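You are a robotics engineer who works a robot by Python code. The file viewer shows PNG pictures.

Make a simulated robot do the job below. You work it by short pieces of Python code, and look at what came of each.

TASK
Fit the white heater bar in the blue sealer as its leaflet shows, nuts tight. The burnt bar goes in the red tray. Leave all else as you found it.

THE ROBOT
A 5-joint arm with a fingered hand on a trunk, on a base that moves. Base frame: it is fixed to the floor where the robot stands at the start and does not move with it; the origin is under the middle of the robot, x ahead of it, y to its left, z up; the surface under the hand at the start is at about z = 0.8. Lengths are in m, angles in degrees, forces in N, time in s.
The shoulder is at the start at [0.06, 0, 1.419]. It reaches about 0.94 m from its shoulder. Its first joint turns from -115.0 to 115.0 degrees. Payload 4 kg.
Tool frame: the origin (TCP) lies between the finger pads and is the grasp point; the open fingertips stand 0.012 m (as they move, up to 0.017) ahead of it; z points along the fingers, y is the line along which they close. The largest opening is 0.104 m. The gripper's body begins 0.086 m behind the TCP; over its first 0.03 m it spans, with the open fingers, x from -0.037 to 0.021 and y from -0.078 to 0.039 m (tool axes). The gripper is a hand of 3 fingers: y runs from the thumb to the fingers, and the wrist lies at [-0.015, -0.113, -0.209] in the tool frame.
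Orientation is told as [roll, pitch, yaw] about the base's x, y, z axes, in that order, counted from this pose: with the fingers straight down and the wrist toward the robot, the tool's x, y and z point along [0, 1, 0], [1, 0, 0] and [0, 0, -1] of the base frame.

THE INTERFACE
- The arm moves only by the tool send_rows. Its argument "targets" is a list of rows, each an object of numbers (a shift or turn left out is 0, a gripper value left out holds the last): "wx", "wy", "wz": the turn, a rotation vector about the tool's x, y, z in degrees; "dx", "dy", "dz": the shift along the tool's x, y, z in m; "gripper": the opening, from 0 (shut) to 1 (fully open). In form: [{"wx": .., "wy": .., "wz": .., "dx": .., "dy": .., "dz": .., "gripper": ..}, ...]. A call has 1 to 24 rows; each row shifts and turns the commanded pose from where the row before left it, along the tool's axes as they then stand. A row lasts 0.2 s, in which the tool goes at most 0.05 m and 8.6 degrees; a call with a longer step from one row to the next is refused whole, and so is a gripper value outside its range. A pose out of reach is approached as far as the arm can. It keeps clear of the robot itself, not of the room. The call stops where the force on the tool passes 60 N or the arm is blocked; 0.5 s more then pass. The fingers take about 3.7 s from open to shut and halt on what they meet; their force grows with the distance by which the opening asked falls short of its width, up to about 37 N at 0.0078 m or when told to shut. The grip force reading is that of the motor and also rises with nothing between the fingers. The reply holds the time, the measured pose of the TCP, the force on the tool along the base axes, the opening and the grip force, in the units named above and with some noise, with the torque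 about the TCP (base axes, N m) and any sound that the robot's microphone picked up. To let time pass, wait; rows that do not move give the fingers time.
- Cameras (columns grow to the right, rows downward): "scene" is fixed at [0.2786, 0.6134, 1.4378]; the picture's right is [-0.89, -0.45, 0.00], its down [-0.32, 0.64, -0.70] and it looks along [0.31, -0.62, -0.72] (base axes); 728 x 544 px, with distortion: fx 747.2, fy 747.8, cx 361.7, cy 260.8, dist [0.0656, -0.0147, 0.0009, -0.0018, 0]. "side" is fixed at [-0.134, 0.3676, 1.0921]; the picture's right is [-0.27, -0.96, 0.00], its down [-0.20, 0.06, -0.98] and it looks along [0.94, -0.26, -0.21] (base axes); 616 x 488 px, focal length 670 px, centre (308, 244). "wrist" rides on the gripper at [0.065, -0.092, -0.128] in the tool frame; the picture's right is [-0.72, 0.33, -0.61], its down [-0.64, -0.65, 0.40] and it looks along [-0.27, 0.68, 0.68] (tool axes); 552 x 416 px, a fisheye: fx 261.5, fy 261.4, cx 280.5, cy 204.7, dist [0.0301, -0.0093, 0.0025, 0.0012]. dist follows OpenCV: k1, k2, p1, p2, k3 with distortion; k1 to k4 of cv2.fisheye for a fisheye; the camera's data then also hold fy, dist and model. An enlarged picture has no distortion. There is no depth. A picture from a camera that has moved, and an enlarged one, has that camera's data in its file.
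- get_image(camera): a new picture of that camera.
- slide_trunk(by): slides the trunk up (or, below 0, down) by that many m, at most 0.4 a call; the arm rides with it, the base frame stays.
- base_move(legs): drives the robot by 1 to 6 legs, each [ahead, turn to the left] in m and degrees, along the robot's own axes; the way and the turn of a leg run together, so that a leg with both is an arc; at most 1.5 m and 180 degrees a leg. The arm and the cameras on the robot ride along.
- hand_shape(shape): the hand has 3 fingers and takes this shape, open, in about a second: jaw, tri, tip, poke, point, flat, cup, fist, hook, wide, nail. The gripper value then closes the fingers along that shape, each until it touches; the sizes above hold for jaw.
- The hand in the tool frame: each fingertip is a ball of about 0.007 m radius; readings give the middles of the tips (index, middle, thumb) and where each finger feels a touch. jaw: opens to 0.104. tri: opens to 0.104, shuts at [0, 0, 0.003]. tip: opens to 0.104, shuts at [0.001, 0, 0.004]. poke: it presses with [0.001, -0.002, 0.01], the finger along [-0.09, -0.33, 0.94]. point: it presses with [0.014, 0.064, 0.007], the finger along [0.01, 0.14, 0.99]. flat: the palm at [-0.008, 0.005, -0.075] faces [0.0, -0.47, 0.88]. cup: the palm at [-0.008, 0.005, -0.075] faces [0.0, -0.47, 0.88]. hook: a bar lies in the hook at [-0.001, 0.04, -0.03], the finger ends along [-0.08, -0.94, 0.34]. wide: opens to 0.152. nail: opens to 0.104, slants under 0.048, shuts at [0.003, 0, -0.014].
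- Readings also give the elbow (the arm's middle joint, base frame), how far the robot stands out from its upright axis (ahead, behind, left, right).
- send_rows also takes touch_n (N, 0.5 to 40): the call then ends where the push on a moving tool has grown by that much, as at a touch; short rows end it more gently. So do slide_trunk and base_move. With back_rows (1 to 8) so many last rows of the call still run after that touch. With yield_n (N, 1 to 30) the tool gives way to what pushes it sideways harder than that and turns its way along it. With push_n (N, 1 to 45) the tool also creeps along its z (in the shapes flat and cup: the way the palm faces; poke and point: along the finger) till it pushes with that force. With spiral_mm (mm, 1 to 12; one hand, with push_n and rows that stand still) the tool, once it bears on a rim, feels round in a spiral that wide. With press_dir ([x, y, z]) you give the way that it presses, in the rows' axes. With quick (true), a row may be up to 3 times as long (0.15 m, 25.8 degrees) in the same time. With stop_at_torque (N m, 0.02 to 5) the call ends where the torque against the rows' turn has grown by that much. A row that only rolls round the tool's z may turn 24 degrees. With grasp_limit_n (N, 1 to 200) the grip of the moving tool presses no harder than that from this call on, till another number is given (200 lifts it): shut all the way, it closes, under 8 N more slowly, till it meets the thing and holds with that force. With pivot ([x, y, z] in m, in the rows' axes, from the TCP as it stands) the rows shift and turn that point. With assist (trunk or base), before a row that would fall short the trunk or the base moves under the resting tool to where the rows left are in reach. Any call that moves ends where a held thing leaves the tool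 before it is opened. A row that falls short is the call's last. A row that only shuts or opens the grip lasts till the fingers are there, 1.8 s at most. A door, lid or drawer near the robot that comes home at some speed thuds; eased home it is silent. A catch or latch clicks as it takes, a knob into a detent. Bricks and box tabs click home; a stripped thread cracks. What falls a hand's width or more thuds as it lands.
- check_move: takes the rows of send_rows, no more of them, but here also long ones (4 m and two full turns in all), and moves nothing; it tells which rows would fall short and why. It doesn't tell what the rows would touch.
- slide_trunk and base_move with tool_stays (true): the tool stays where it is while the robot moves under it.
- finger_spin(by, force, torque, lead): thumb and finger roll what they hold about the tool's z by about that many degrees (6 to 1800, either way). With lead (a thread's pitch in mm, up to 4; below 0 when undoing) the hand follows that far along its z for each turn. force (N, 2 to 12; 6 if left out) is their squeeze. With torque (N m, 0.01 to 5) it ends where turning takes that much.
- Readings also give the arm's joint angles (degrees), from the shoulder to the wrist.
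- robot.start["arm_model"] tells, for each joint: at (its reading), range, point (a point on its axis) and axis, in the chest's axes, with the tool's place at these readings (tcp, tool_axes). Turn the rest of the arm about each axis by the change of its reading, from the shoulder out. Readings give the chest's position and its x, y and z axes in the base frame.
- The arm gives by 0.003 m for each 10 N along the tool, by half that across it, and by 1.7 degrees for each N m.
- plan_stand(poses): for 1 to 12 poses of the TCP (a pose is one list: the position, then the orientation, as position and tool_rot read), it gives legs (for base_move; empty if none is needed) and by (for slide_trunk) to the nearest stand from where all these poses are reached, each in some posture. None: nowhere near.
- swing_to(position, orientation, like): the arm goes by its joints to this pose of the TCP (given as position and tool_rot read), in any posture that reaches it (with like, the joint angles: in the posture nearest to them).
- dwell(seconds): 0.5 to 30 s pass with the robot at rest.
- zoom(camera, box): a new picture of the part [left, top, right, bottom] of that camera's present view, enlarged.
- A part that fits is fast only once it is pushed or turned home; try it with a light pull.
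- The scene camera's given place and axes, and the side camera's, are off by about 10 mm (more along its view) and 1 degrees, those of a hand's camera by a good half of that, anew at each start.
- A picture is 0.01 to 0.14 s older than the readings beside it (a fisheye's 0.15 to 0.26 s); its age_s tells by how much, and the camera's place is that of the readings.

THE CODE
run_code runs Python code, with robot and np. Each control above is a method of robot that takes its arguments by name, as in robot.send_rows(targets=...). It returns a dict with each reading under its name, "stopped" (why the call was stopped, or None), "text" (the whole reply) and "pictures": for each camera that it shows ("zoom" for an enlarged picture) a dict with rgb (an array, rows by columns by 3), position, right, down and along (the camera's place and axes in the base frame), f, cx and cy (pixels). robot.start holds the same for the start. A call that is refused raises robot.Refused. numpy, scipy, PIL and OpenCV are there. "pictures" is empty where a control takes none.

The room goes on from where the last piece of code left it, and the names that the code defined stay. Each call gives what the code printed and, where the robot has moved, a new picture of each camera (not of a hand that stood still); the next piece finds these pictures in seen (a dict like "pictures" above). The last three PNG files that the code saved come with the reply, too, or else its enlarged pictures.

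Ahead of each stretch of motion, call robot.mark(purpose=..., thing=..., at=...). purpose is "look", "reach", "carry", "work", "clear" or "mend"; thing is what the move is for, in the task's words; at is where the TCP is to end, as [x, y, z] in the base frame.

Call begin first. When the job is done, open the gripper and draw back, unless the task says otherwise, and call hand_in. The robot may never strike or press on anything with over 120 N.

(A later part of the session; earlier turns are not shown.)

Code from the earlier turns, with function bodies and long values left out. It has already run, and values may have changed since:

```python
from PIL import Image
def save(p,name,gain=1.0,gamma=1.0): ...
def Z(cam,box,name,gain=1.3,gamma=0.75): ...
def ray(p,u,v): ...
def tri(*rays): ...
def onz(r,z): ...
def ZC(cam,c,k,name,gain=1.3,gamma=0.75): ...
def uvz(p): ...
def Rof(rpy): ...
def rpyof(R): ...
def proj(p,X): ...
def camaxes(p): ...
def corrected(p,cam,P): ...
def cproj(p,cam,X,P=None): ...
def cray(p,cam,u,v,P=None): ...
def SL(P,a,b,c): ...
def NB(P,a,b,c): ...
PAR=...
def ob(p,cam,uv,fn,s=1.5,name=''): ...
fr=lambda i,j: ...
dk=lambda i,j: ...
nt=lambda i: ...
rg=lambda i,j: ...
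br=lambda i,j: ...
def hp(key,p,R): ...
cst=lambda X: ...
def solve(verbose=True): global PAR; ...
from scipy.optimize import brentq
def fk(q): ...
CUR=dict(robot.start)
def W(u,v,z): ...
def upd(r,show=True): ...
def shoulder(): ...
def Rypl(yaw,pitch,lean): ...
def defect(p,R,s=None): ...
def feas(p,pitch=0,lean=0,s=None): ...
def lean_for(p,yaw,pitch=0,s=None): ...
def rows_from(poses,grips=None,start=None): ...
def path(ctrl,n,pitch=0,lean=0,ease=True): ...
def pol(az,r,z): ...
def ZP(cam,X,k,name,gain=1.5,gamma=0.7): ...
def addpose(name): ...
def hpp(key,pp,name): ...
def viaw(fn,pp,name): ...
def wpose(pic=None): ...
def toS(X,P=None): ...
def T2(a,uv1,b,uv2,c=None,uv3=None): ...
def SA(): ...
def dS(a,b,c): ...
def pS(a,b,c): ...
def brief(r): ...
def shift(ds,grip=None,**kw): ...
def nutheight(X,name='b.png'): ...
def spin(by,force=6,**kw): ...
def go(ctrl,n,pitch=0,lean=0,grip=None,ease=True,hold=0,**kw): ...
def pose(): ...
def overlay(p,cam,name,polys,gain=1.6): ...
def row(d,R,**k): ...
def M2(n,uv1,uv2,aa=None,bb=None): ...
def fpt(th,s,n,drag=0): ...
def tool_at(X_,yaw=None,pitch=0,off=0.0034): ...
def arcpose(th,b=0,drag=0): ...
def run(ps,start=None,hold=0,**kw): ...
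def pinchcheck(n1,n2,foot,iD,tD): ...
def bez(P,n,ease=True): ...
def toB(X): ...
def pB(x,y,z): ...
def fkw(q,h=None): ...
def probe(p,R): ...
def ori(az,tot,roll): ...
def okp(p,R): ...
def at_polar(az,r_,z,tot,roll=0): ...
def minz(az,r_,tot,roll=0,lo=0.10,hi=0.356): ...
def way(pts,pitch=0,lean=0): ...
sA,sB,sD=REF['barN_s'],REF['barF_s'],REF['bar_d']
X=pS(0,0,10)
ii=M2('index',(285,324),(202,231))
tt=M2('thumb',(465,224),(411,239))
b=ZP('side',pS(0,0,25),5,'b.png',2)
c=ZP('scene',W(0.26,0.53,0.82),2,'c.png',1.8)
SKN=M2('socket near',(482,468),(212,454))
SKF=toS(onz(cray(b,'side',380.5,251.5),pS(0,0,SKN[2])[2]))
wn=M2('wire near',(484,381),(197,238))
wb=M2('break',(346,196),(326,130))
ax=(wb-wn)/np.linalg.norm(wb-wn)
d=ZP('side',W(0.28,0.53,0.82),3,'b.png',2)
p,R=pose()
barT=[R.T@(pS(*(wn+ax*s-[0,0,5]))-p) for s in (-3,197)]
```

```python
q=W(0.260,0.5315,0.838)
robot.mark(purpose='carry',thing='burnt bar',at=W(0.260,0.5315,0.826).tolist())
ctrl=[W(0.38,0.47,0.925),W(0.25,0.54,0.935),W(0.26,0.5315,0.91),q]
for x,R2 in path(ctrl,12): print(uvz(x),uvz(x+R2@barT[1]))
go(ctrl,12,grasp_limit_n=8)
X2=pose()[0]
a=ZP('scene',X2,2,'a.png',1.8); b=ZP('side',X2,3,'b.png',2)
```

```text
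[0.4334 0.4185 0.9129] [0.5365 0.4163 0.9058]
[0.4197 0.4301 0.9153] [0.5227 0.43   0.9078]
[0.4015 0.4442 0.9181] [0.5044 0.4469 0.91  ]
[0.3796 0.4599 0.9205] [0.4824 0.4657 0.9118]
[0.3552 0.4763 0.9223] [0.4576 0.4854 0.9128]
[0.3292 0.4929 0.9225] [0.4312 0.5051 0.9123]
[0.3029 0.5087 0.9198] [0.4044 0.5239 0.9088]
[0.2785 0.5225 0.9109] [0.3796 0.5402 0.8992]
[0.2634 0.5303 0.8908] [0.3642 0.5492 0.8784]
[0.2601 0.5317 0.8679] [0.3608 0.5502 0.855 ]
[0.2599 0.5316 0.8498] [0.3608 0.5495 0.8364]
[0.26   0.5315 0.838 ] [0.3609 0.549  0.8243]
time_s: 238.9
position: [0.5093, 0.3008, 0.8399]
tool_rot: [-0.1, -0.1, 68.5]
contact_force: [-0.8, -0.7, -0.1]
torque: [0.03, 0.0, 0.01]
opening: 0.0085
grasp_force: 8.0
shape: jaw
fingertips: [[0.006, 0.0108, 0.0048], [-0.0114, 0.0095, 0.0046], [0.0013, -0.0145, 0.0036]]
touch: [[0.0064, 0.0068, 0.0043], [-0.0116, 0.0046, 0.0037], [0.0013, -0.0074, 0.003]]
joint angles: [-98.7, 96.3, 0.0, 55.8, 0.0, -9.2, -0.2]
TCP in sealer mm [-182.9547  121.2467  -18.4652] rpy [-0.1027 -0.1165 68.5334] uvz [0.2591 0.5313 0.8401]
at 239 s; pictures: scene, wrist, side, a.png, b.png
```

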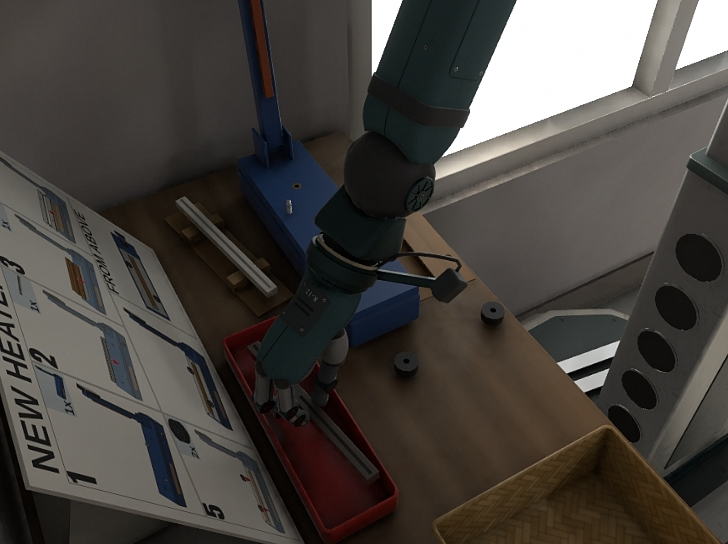

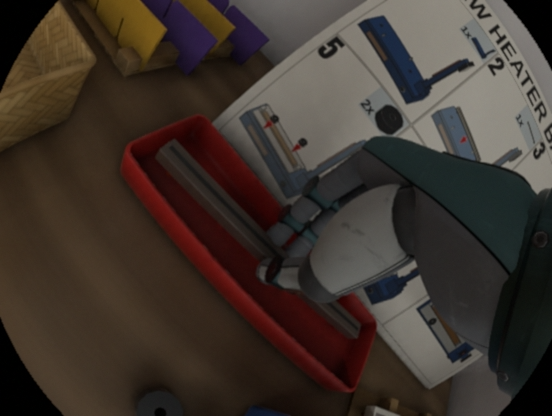

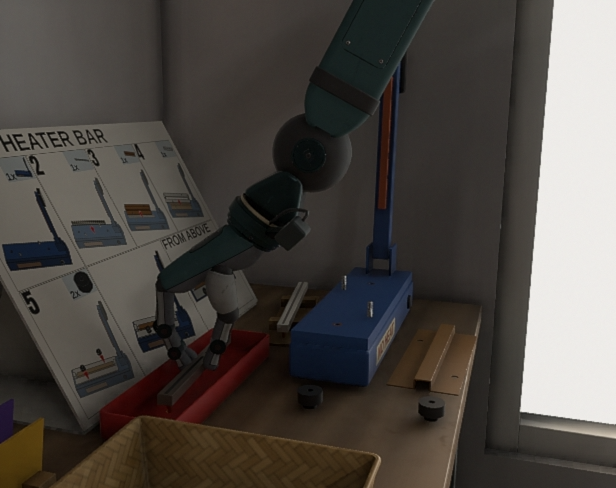

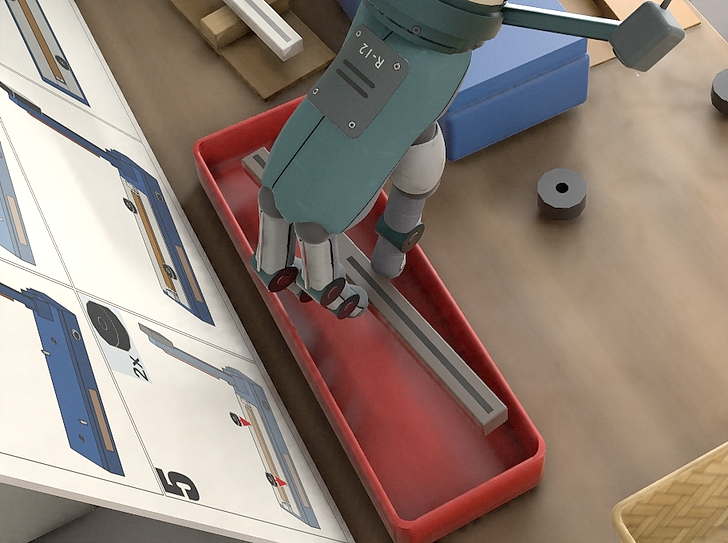

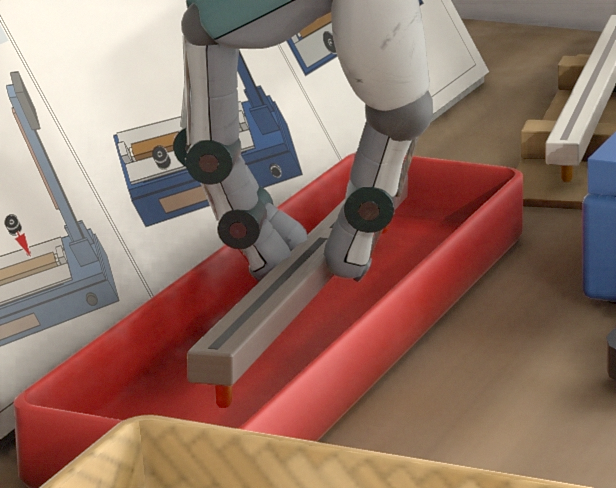

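```python
shift([[0,0,-0.004]]*4,touch_n=2.5)
robot.mark(purpose='clear',thing='burnt bar',at=W(0.26,0.531,0.87).tolist())
upd(robot.send_rows(targets=[{'gripper':0.21}]),False)
YB=np.degrees(PAR['bar'][3])+90
tW=NB(PAR,-0.003,0,0.0005-0.0033+0.003); LW=lean_for(tW,YB); print(LW,uvz(tW))
robot.mark(purpose='reach',thing='white heater bar',at=tW.tolist())
ctrl=[W(0.26,0.531,0.90),W(0.30,0.528,0.92),W(0.50,0.515,0.91),tW+[0,0,0.06],tW+[0,0,0.008]]
for x,R2 in path(ctrl,14,0,LW): print(uvz(x))
go(ctrl,14,lean=LW,grip=[0.21]*3+[0.26]*11,grasp_limit_n=7)
X2=tW
a=ZP('scene',X2,3.5,'a.png',1.8); b=ZP('side',X2,6,'b.png',2.2); c=ZP('wrist',X2,4,'c.png',2)
```

```text
time_s: 240.3
position: [0.5095, 0.3002, 0.8273]
tool_rot: [-0.1, -0.1, 68.5]
contact_force: [0.2, -0.9, 0.2]
torque: [0.02, -0.02, 0.03]
opening: 0.0098
grasp_force: 7.8
shape: jaw
fingertips: [[0.006, 0.0108, 0.0048], [-0.0114, 0.0095, 0.0046], [0.0002, -0.0144, 0.0035]]
touch: [[0.0079, 0.0067, 0.0039], [-0.0119, 0.0051, 0.0039], [-0.0004, -0.0078, 0.0024]]
joint angles: [-98.7, 98.8, 0.0, 52.5, 0.0, -8.5, -0.2]
stopped in row 4: the force on the tool changed by as much as was asked; the commanded pose now lies on the row's line, as far along as the tool got
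TCP in sealer mm [-183.0744  122.1114  -30.8869] rpy [-0.1164 -0.149  68.541 ] uvz [0.259  0.5322 0.8277]
-16.2040017039597 [0.5139 0.5143 0.8279]
[0.2593 0.5311 0.8391]
[0.263  0.5308 0.8557]
[0.2743 0.53   0.8742]
[0.2952 0.5286 0.8887]
[0.3221 0.5268 0.8975]
[0.352  0.5248 0.9021]
[0.3831 0.5227 0.9034]
[0.4143 0.5207 0.9021]
[0.4443 0.5187 0.898 ]
[0.4718 0.517  0.891 ]
[0.4947 0.5155 0.8799]
[0.509  0.5146 0.8638]
[0.5134 0.5143 0.8473]
[0.5139 0.5143 0.8359]
time_s: 244.8
position: [0.7102, 0.1441, 0.8342]
tool_rot: [-16.1, 0.1, 66.9]
contact_force: [0.2, 0.8, -0.6]
torque: [-0.04, 0.01, 0.01]
opening: 0.0265
grasp_force: 0.1
shape: jaw
fingertips: [[0.0051, 0.021, 0.0047], [-0.0113, 0.0202, 0.004], [-0.0003, -0.0227, 0.0028]]
joint angles: [-77.0, 94.0, 0.0, 64.8, 0.0, -18.6, -25.7]
TCP in sealer mm [ 71.0696 102.0174 -23.4956] rpy [-16.0948   0.0773  66.9311] uvz [0.5132 0.5125 0.8351]
at 245 s; pictures: scene, wrist, side, a.png, b.png, c.png
```

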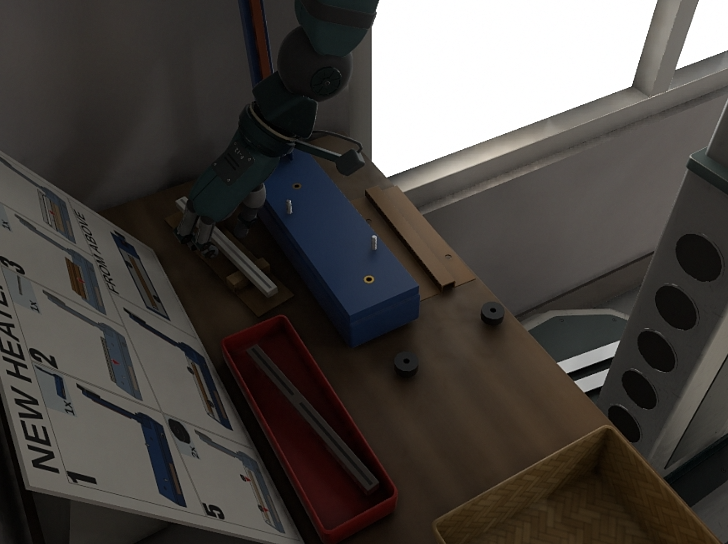

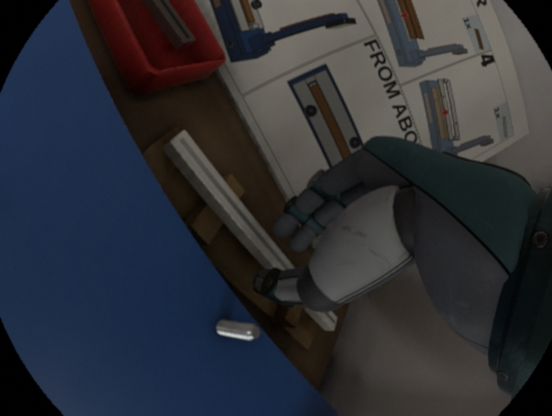

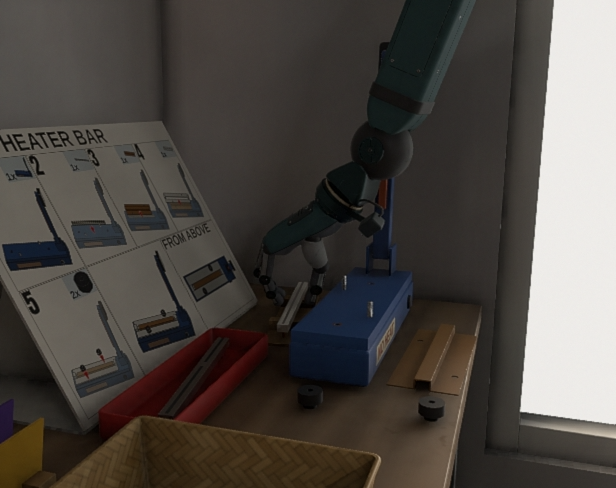

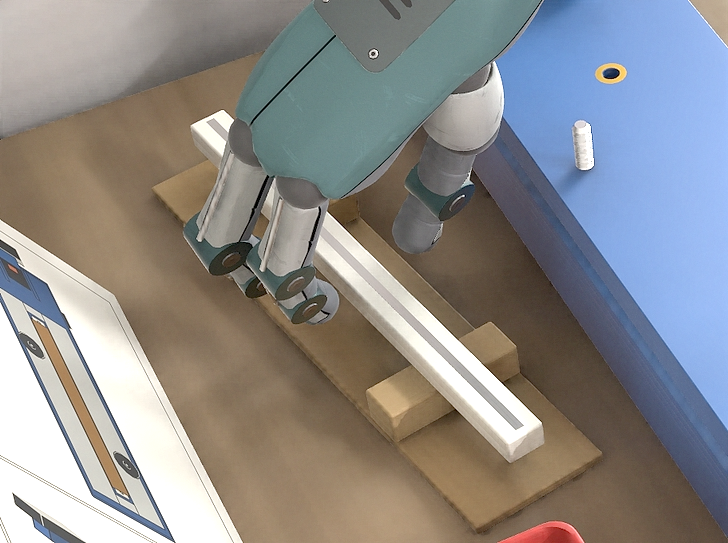

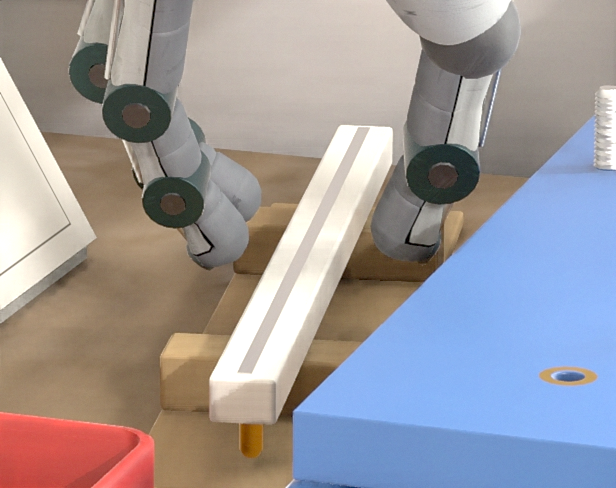

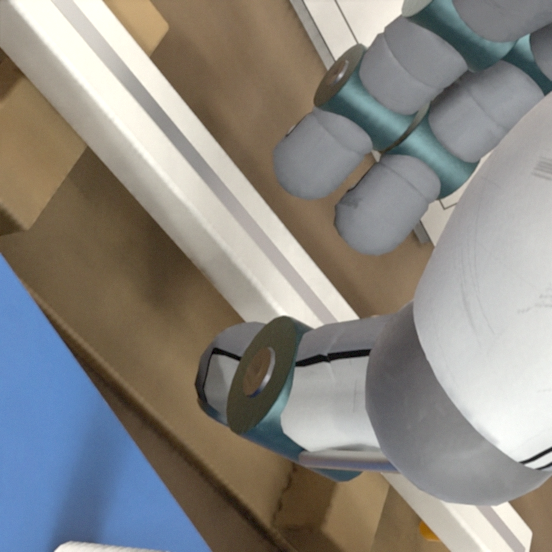

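```python
w0=M2('wire near',(520,427),(245,372)); w1_=M2('wire far',(211,119),(363,127)); ii=M2('index',(319,300),(219,238)); tt=M2('thumb',(415,231),(403,230))
ax=(w1_-w0)/np.linalg.norm(w1_-w0); nx=np.cross([0,0,1],ax); mid=(w0+w1_)/2; print(np.linalg.norm(w1_-w0),np.degrees(np.arctan2(ax[1],ax[0])),ax)
loc=lambda x:np.array([(x-mid)@ax,(x-mid)@nx,x[2]-mid[2]]); print(loc(ii),loc(tt))
d=(-1.5-loc(tt)[0])*ax-((loc(ii)[1]-6.3+loc(tt)[1]+7)/2-0.3)*nx+np.array([0,0,-3.4-loc(tt)[2]]); print(d)
assert np.abs(d).max()<9
p,R=pose()
brief(robot.send_rows(targets=[row(dS(*(d*[1,1,.5])),R),row(dS(0,0,d[2]/2),R),{'gripper':0.0},{}],grasp_limit_n=7))
b=ZP('side',X2,6,'c.png',2.2)
robot.mark(purpose='carry',thing='white heater bar',at=pS(-2,0,14).tolist())
shift([dS(0,0,3),dS(0,0,7),dS(0,0,6)])
a=ZP('scene',X2,3.5,'a.png',1.5); b=ZP('side',X2+[0,0,.01],6,'b.png',2)
```

```text
wire near [-20.32  86.72 -30.13] [0.1, 0.1]
wire far [169.73 121.91 -29.85] [0.3, 0.3]
index [ 62.96 122.16 -28.45] [0.4, 0.4]
thumb [ 75.76  82.08 -26.31] [0.3, 0.3]
193.28144811739958 10.490970240534297 [0.9833 0.1821 0.0015]
[-8.297  19.6833  1.5363] [ -3.0082 -22.0563   3.6824]
[ 1.276   1.3921 -7.0802]
time_s: 246.8
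position: [0.7141, 0.1446, 0.8281]
tool_rot: [-16.1, 0.2, 66.9]
contact_force: [-0.8, -1.1, 0.7]
mean force: [-0.01, -0.78, 0.25]
torque: [0.01, 0.0, -0.05]
opening: 0.0083
grasp_force: 6.8
shape: jaw
fingertips: [[0.0062, 0.0119, 0.0042], [-0.0112, 0.0122, 0.0045], [0.0, -0.0122, 0.0025]]
touch: [[0.0063, 0.007, 0.0047], [-0.0113, 0.0068, 0.005], [0.0004, -0.0074, 0.0034]]
joint angles: [-76.9, 95.4, 0.0, 62.7, 0.0, -17.9, -25.8]
TCP in sealer mm [ 73.1702 104.1832 -30.0755] rpy [-16.1422   0.1549  66.9401] uvz [0.5153 0.5147 0.8285]
time_s: 247.8
position: [0.7132, 0.1454, 0.8443]
tool_rot: [-16.1, 0.1, 66.9]
contact_force: [-0.4, 0.4, -0.2]
torque: [-0.01, 0.0, 0.0]
opening: 0.0083
grasp_force: 7.5
shape: jaw
fingertips: [[0.0061, 0.0116, 0.0038], [-0.0112, 0.0122, 0.0045], [0.0, -0.0122, 0.0025]]
touch: [[0.0052, 0.0063, 0.0042], [-0.0105, 0.0055, 0.0051], [0.0002, -0.008, 0.0029]]
joint angles: [-77.0, 92.5, 0.0, 66.3, 0.0, -18.6, -25.7]
TCP in sealer mm [ 71.7049 103.3176 -14.5661] rpy [-16.1242   0.1005  66.9335] uvz [0.5138 0.5138 0.844 ]
at 248 s; pictures: scene, wrist, side, c.png, a.png, b.png
```

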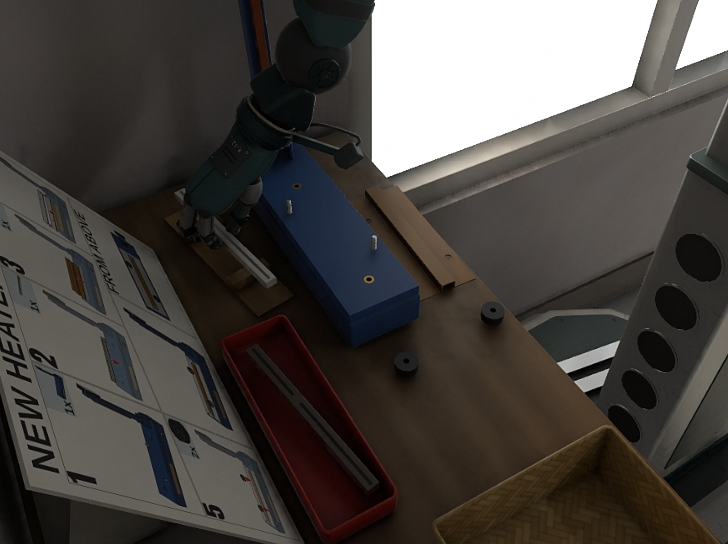

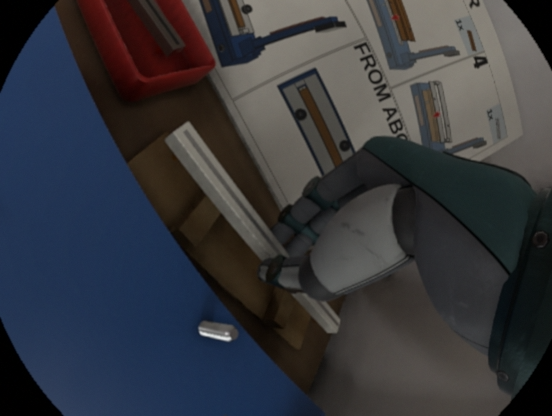

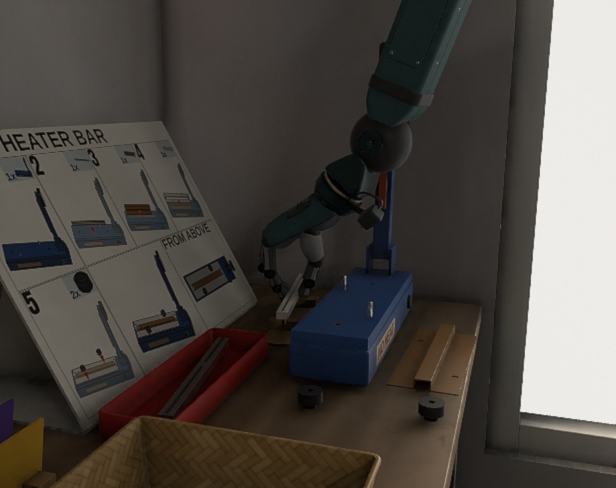

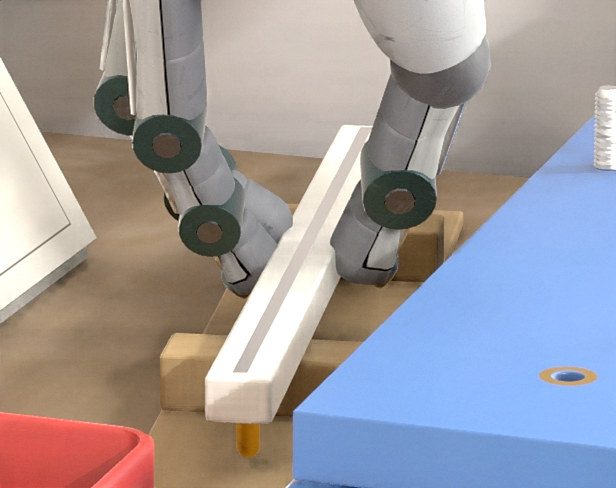

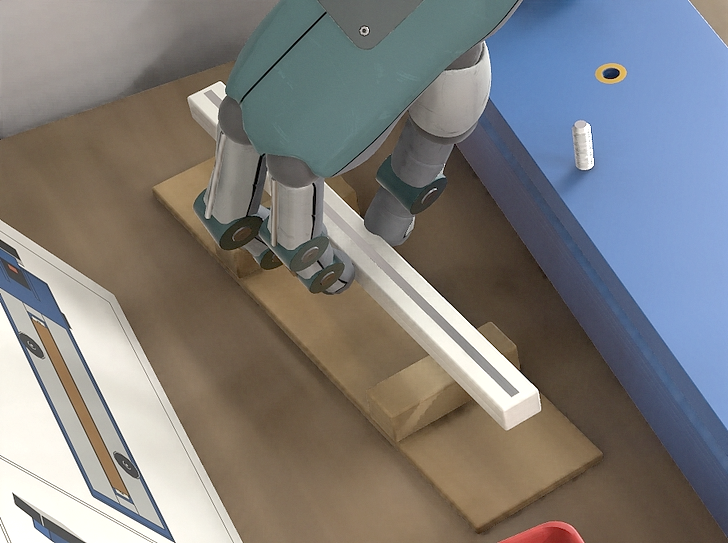

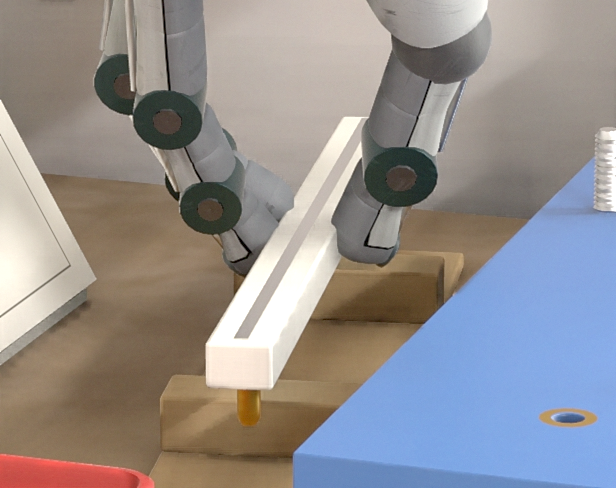

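```python
w0=M2('wire near',(515,394),(241,338)); cf=M2('far +',(187,96),(343,117)); cn=M2('near +',(503,409),(206,346))
w1_=toS(onz(cray(a,'scene',208,90),pS(0,0,w0[2]+cf[2]-cn[2])[2])); print(w1_,np.linalg.norm(w1_-w0))
p,R=pose(); BT=[R.T@(pS(*x)-p) for x in (w0,w1_)]; print(BT)
def bar_in(p,R): return [toS(p+R@t) for t in BT]
def bar_ang(p,R):
    x0,x1=bar_in(p,R); d=x1-x0; return np.degrees(np.arctan2(d[1],d[0])),np.degrees(np.arcsin(d[2]/np.linalg.norm(d)))
print(bar_ang(p,R)); l0=rpyof(R)[0]
fw=np.array(CUR['chest axes'][0]); q=pS(-2.5,0,14)
back=brentq(lambda d:bar_ang(q,feas(q,0,l0+bar_ang(p,R)[1],shoulder()+fw*d))[0]-0.08,-0.3,0); print('base',back)
go([pS(72,103,35),pS(72,85,52)],6,lean=l0)
upd(robot.base_move(legs=[[float(back),0]]),False); print(uvz(shoulder()),CUR['robot x, y, heading'],CUR['stopped'],toS(pose()[0]))
for l in (l0-0.5,l0,l0+0.5): print(l,bar_ang(q,feas(q,0,l)))
```

```text
wire near [-21.44  87.17 -13.45] [0.0, 0.0]
far + [171.   127.88 -17.23] [0.2, 0.2]
near + [-25.    93.16 -14.4 ] [0.4, 0.4]
[169.4353 120.3956 -16.2748] 193.7660936196588
[array([ 0.0905,  0.0008, -0.0273]), array([-0.0948, -0.0007,  0.0292])]
(np.float64(9.873559906532932), np.float64(-0.8363502717733317))
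base -0.1632668284713217
time_s: 249.4
position: [0.7034, 0.1313, 0.9099]
tool_rot: [-16.1, 0.1, 66.5]
contact_force: [0.1, -0.2, -1.4]
torque: [0.01, 0.02, 0.01]
opening: 0.0083
grasp_force: 7.2
shape: jaw
fingertips: [[0.0061, 0.0116, 0.0038], [-0.0112, 0.0122, 0.0045], [0.0, -0.0122, 0.0025]]
touch: [[0.0058, 0.0058, 0.0044], [-0.0102, 0.006, 0.0051], [0.0001, -0.0079, 0.004]]
joint angles: [-76.7, 79.6, 0.0, 82.9, 0.0, -22.5, -25.6]
TCP in sealer mm [72.3023 86.1192 52.472 ] rpy [-16.1049  -0.0049  66.5036] uvz [0.5145 0.4966 0.9111]
[ 0.2459 -0.106   1.4183] [0.091, -0.191, -30.3] None [-88.5405  77.809   51.2876]
-16.62418064995532 (np.float64(-0.11931640788477837), np.float64(-0.33717049340505506))
-16.12418064995532 (np.float64(-0.7284759198142934), np.float64(-0.8371545337773688))
-15.62418064995532 (np.float64(-1.3435342877367493), np.float64(-1.3371385700789127))
at 251 s; pictures: scene, wrist, side
```

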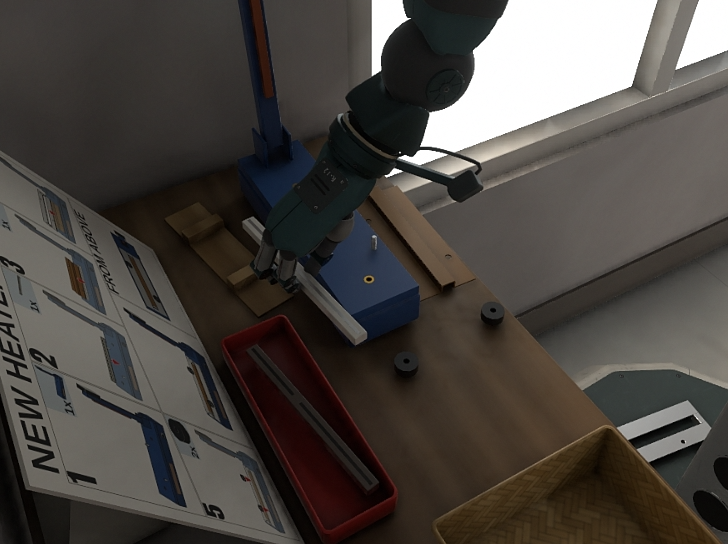

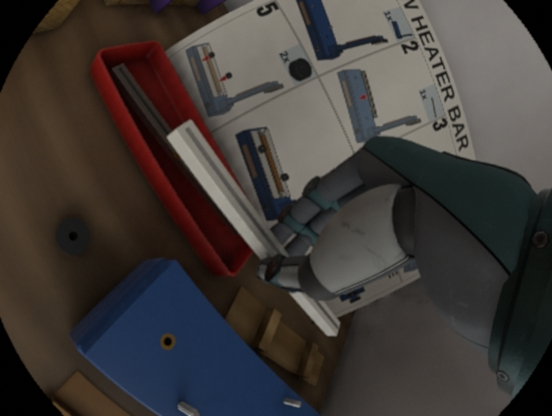

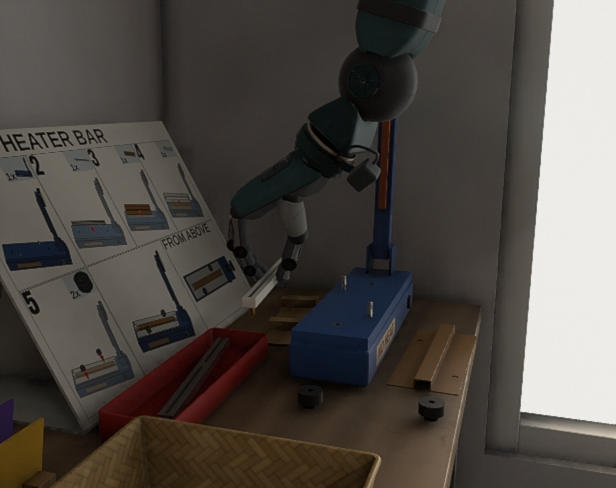

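```python
FRB=Z('scene',[607,385,728,475],'x.png',1,.8); FRBc=dict(CUR)
lb=brentq(lambda l:bar_ang(q,feas(q,0,l))[0]-0.08,-20,-10)
q=pS(-2.5,0,24); x0,x1=bar_in(q,feas(q,0,lb)); m=(x0+x1)/2; q=q+dS(-0.15-m[0],-m[1],24.5-m[2]); print(lb,toS(q))
go([pS(-20,12,60),q+[0,0,0.035],q],9,lean=lb)
def barpics():
    global sA,sB,sD
    sA=ZP('scene',pS(-85,0,10),6,'a.png',1.3); sB=ZP('scene',pS(85,0,10),6,'b.png',1.5); sD=ZP('side',pS(-10,0,12),6,'c.png',1.6)
barpics()
```

```text
-16.788852060578822 [-2.4918 -0.0705 24.7673]
time_s: 253.1
position: [0.5913, 0.0995, 0.8836]
tool_rot: [-17.0, 0.0, 57.3]
contact_force: [0.0, -0.1, -1.0]
torque: [-0.02, 0.01, -0.01]
opening: 0.0092
grasp_force: 7.0
shape: jaw
fingertips: [[0.0054, 0.0125, 0.0034], [-0.011, 0.0112, 0.0043], [0.0006, -0.0129, 0.0027]]
touch: [[0.0061, 0.0075, 0.0035], [-0.0098, 0.0061, 0.0046], [0.0003, -0.0084, 0.0034]]
joint angles: [-66.5, 81.2, 0.0, 90.6, 0.0, -32.0, -26.9]
TCP in sealer mm [-4.6867 -0.7768 25.2188] rpy [-17.0208  -0.0288  57.2901] uvz [0.4376 0.4096 0.8838]
at 253 s; pictures: scene, wrist, side, a.png, b.png, c.png
```

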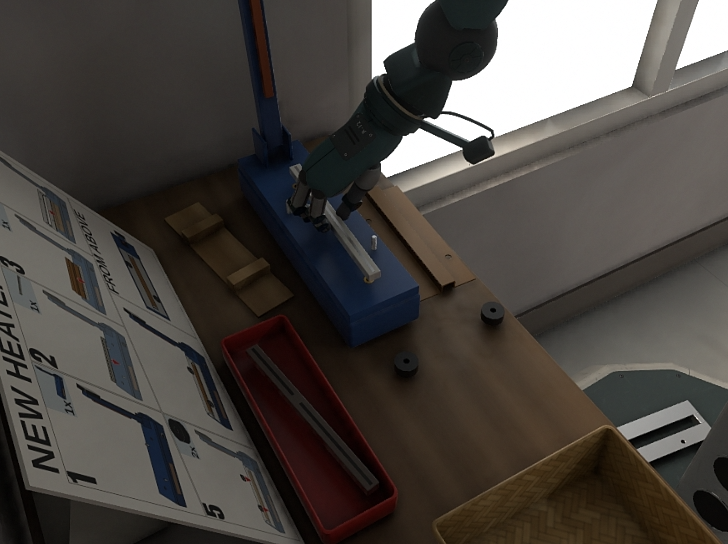

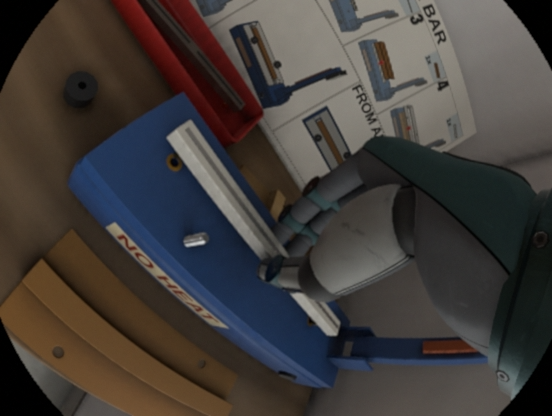

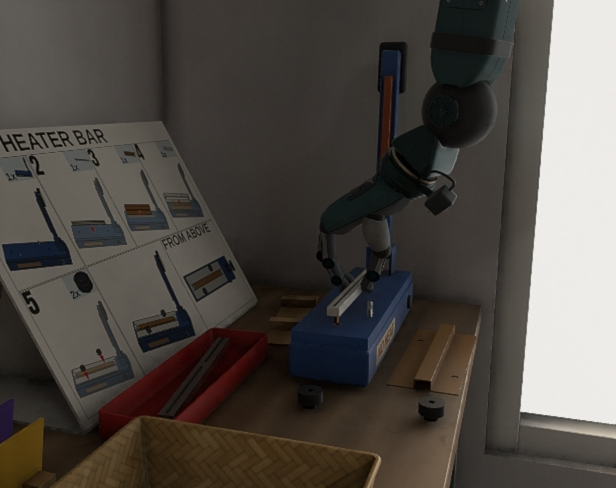

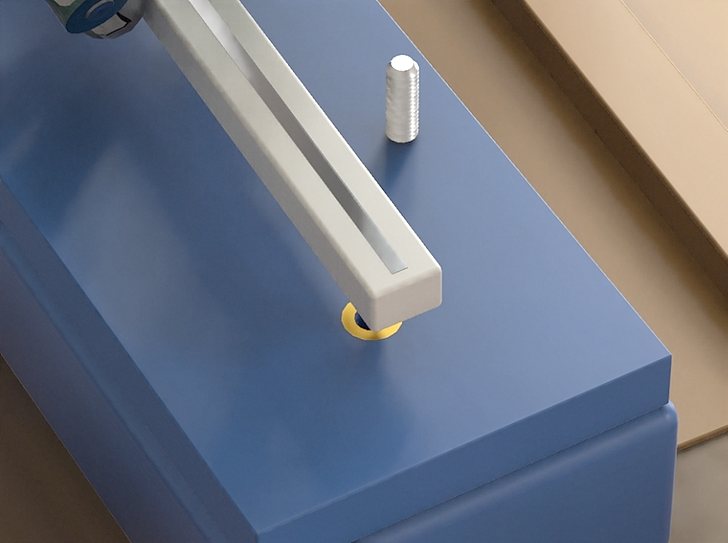

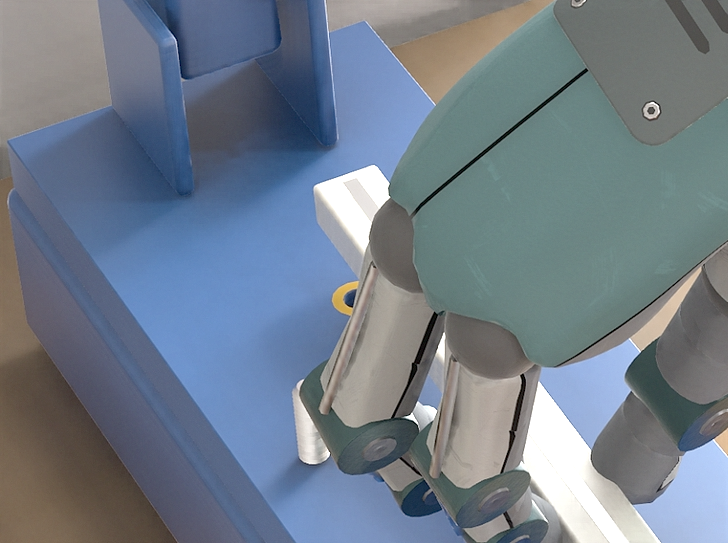

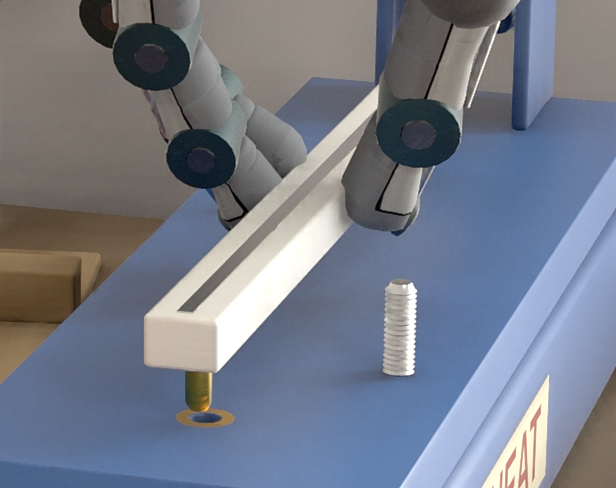

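```python
def barmeasure(ns,nd,fs,ld):
    w0=M2('wire near',ns,nd,sA,sD); o,d=cray(sB,'scene',*fs)
    t=brentq(lambda t:np.linalg.norm(toS(o+d*t)-w0)-193.7,0.78,0.95); f1=toS(o+d*t)
    o2,d1=cray(sD,'side',*nd); _,d2=cray(sD,'side',*ld); n=np.cross(d1,d2); f2=toS(o+d*((o2-o)@n)/(d@n))
    print('far by length',f1,'by side line',f2); return w0,f1,f2
w0,f1,f2=barmeasure((400,270),(186,311),(350,181),(330,157))
Image.fromarray(sD['rgb'][70:330,160:400]).resize((960,1040),Image.BICUBIC).save('a.png')
cw=ZP('wrist',pS(88,0,5),6,'b.png',2); cw2=ZP('wrist',pS(-88,0,5),6,'c.png',2)
```

```text
wire near [-99.43   0.95  24.13] [0.1, 0.1]
far by length [94.2342 -2.9118 24.9965] by side line [91.8916 -1.9514 27.005 ]
at 253 s; pictures: a.png, b.png, c.png
```

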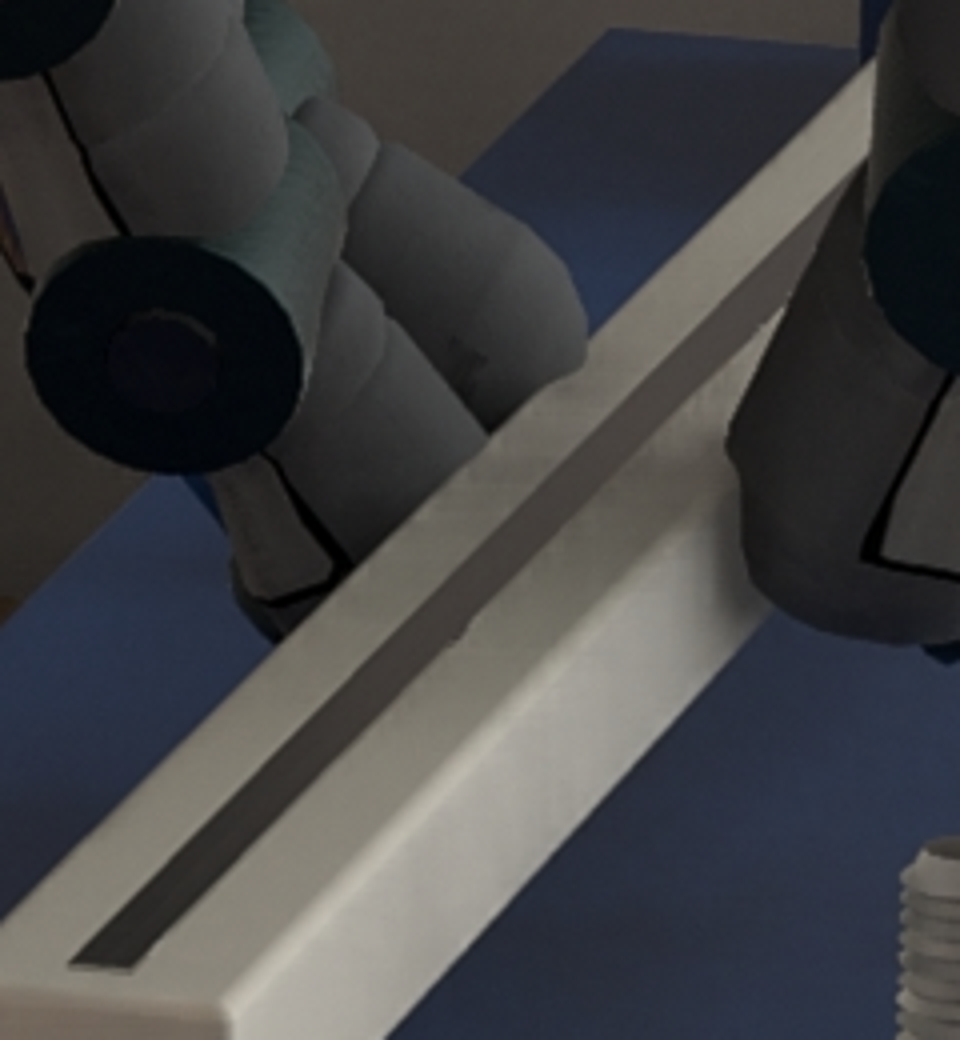

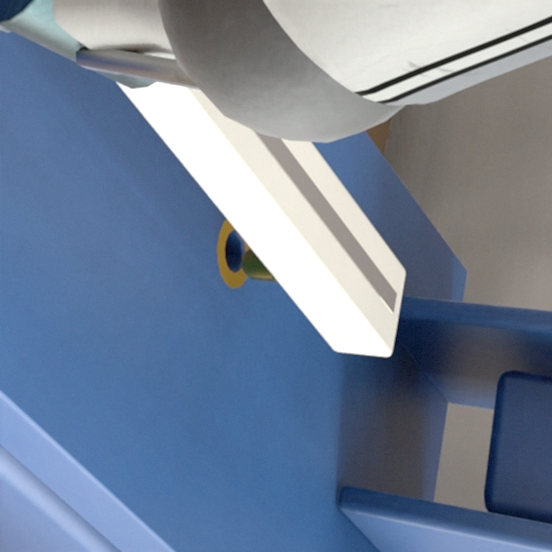

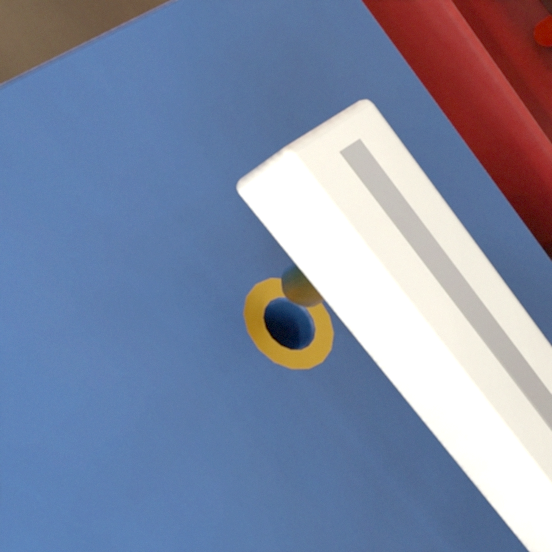

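```python
w0,f1,f2=barmeasure((400,270),(185.7,311.2),(350,181),(351.2,141.2))
def wtri(pic,uv,ref_uv,refS,other):
    off=cproj(pic,'wrist',pS(*refS))-np.array(ref_uv)
    X_,e=tri(cray(pic,'wrist',*(np.array(uv)+off)),other); print('wrist tri',toS(X_),e,off); return toS(X_)
f3=wtri(cw,(396,303),(233,254),SKF,cray(sB,'scene',350,181)); wtri(cw2,(350,145),(289,323),SKN,cray(sA,'scene',400,270))
wtri(cw2,(299,286),(289,323),SKN,cray(sD,'side',198,401))
```

```text
wire near [-99.44   0.98  24.11] [0.1, 0.1]
far by length [94.2153 -2.9041 25.0127] by side line [93.6802 -2.6847 25.4716]
wrist tri [92.9705 -2.418  26.4784] [0.3, 0.3] [ 1.3911 -7.0481]
wrist tri [-99.5104   1.2619  24.4676] [0.2, 0.2] [ -7.7817 -17.9241]
wrist tri [-90.6451   0.8509   4.6238] [0.2, 0.2] [ -7.7817 -17.9241]
at 253 s; pictures: none, as the robot has not moved
```

```python
def nudge(ds,dl=0,dp=0,**kw):
    p,R=pose(); l,pt,_=rpyof(R); R=feas(p,pt,l); ps=[]; q=p.copy()
    for d in ds:
        q=q+dS(*d); ps.append((q,feas(q,pt+dp,l+dl)))
    return brief(robot.send_rows(targets=rows_from(ps,start=(p,R)),**kw))
nudge([(2.7,0.85,-1.0),(0,0,-0.6)],dl=-0.85)
barpics()
```

```text
time_s: 253.9
position: [0.5944, 0.0992, 0.8821]
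tool_rot: [-17.7, -0.1, 57.8]
contact_force: [-0.2, -0.9, -1.2]
torque: [-0.02, 0.01, 0.03]
opening: 0.0092
grasp_force: 7.1
shape: jaw
fingertips: [[0.0054, 0.0125, 0.0034], [-0.011, 0.0112, 0.0043], [0.0006, -0.0129, 0.0027]]
touch: [[0.0064, 0.0074, 0.0035], [-0.0102, 0.0058, 0.0053], [0.0006, -0.0077, 0.0032]]
joint angles: [-66.3, 81.4, 0.0, 90.1, 0.0, -32.3, -27.8]
TCP in sealer mm [-1.7271  1.2344 24.8738] rpy [-17.7097  -0.2314  57.8512] uvz [0.4406 0.4116 0.8835]
at 254 s; pictures: scene, wrist, side, a.png, b.png, c.png
```

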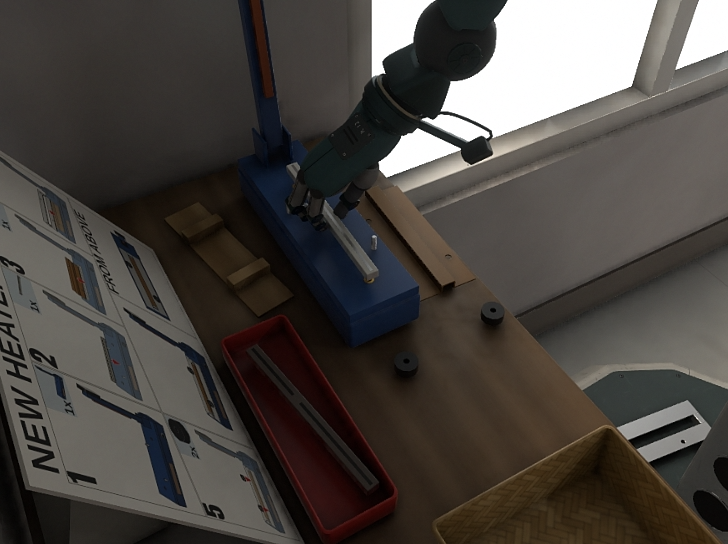

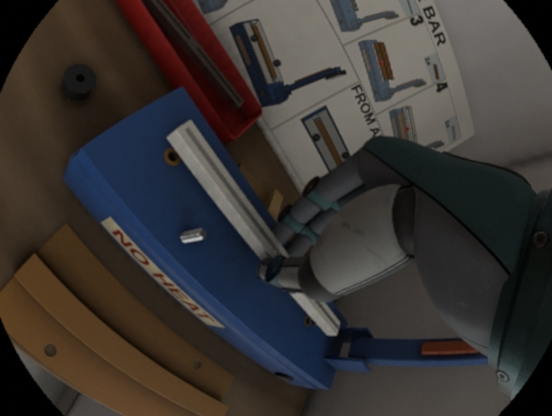

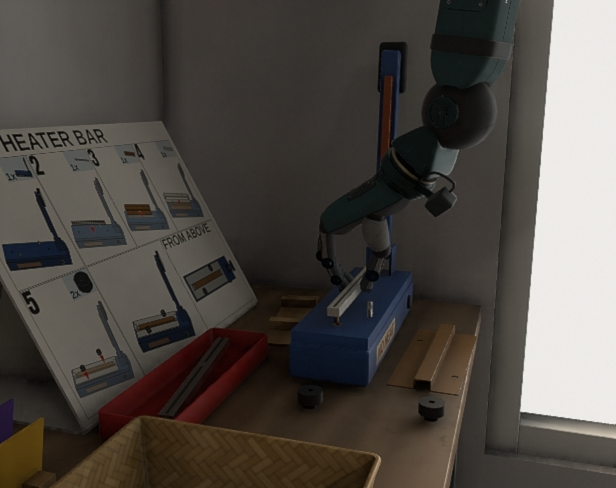

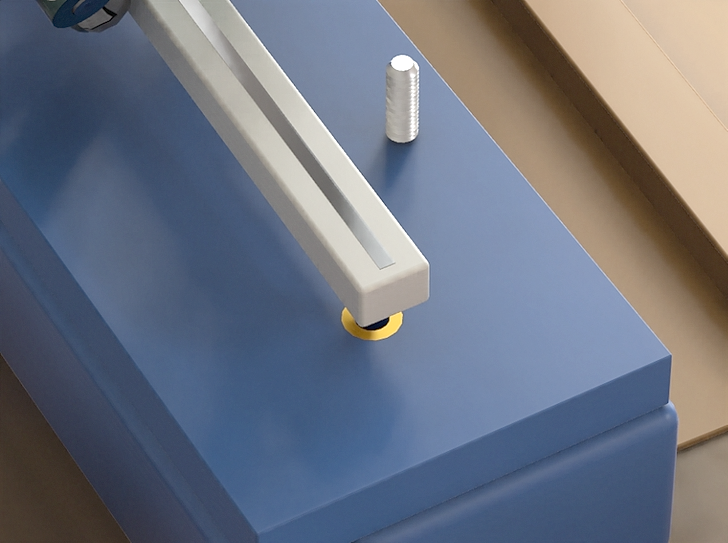

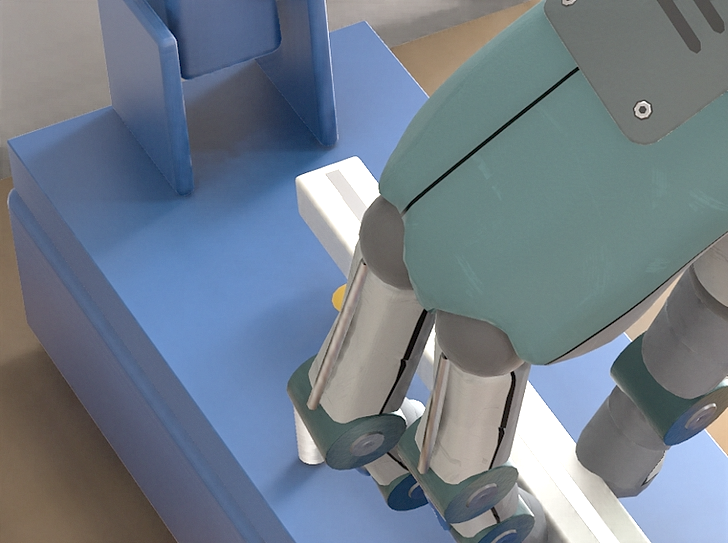

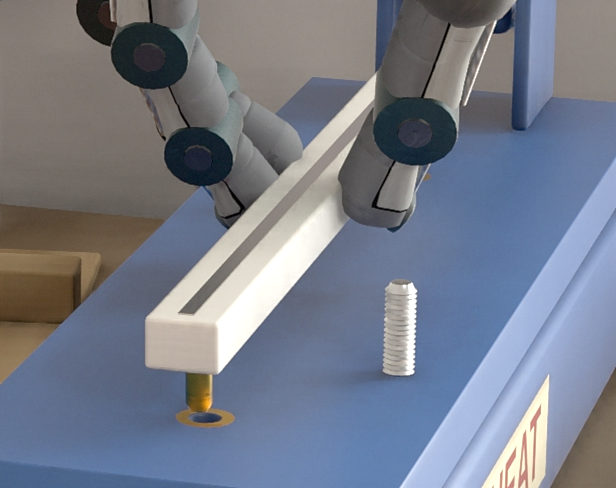

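```python
w0,f1,f2=barmeasure((387,266),(186.5,314),(332,172),(349,136))
m=(w0+f1)/2; d=np.array([-0.2-m[0],-m[1],0]); print(d)
assert np.abs(d).max()<2.2
nudge([(d[0],d[1],-1.5)]+[(0,0,-1.5)]*6,touch_n=2.5)
barpics()
```

```text
wire near [-96.2    1.7   22.54] [0.1, 0.1]
far by length [97.456  -0.5703 25.9713] by side line [97.4737 -0.5775 25.9562]
[-0.8278 -0.5644  0.    ]
time_s: 255.8
position: [0.593, 0.099, 0.8757]
tool_rot: [-17.7, -0.2, 57.9]
contact_force: [0.7, -0.1, 0.9]
torque: [0.0, 0.03, -0.03]
opening: 0.0096
grasp_force: 6.6
shape: jaw
fingertips: [[0.0055, 0.0105, 0.004], [-0.011, 0.0112, 0.0043], [0.0006, -0.0129, 0.0027]]
touch: [[0.0061, 0.0058, 0.0041], [-0.0098, 0.0059, 0.0043], [0.0006, -0.0078, 0.0026]]
joint angles: [-66.3, 82.8, 0.0, 89.1, 0.0, -32.6, -27.8]
stopped in row 7: the force on the tool changed by as much as was asked; the commanded pose now lies on the row's line, as far along as the tool got
TCP in sealer mm [-2.658  -0.7519 16.3413] rpy [-17.6879  -0.265   57.8608] uvz [0.4396 0.4096 0.8749]
at 256 s; pictures: scene, wrist, side, a.png, b.png, c.png
```

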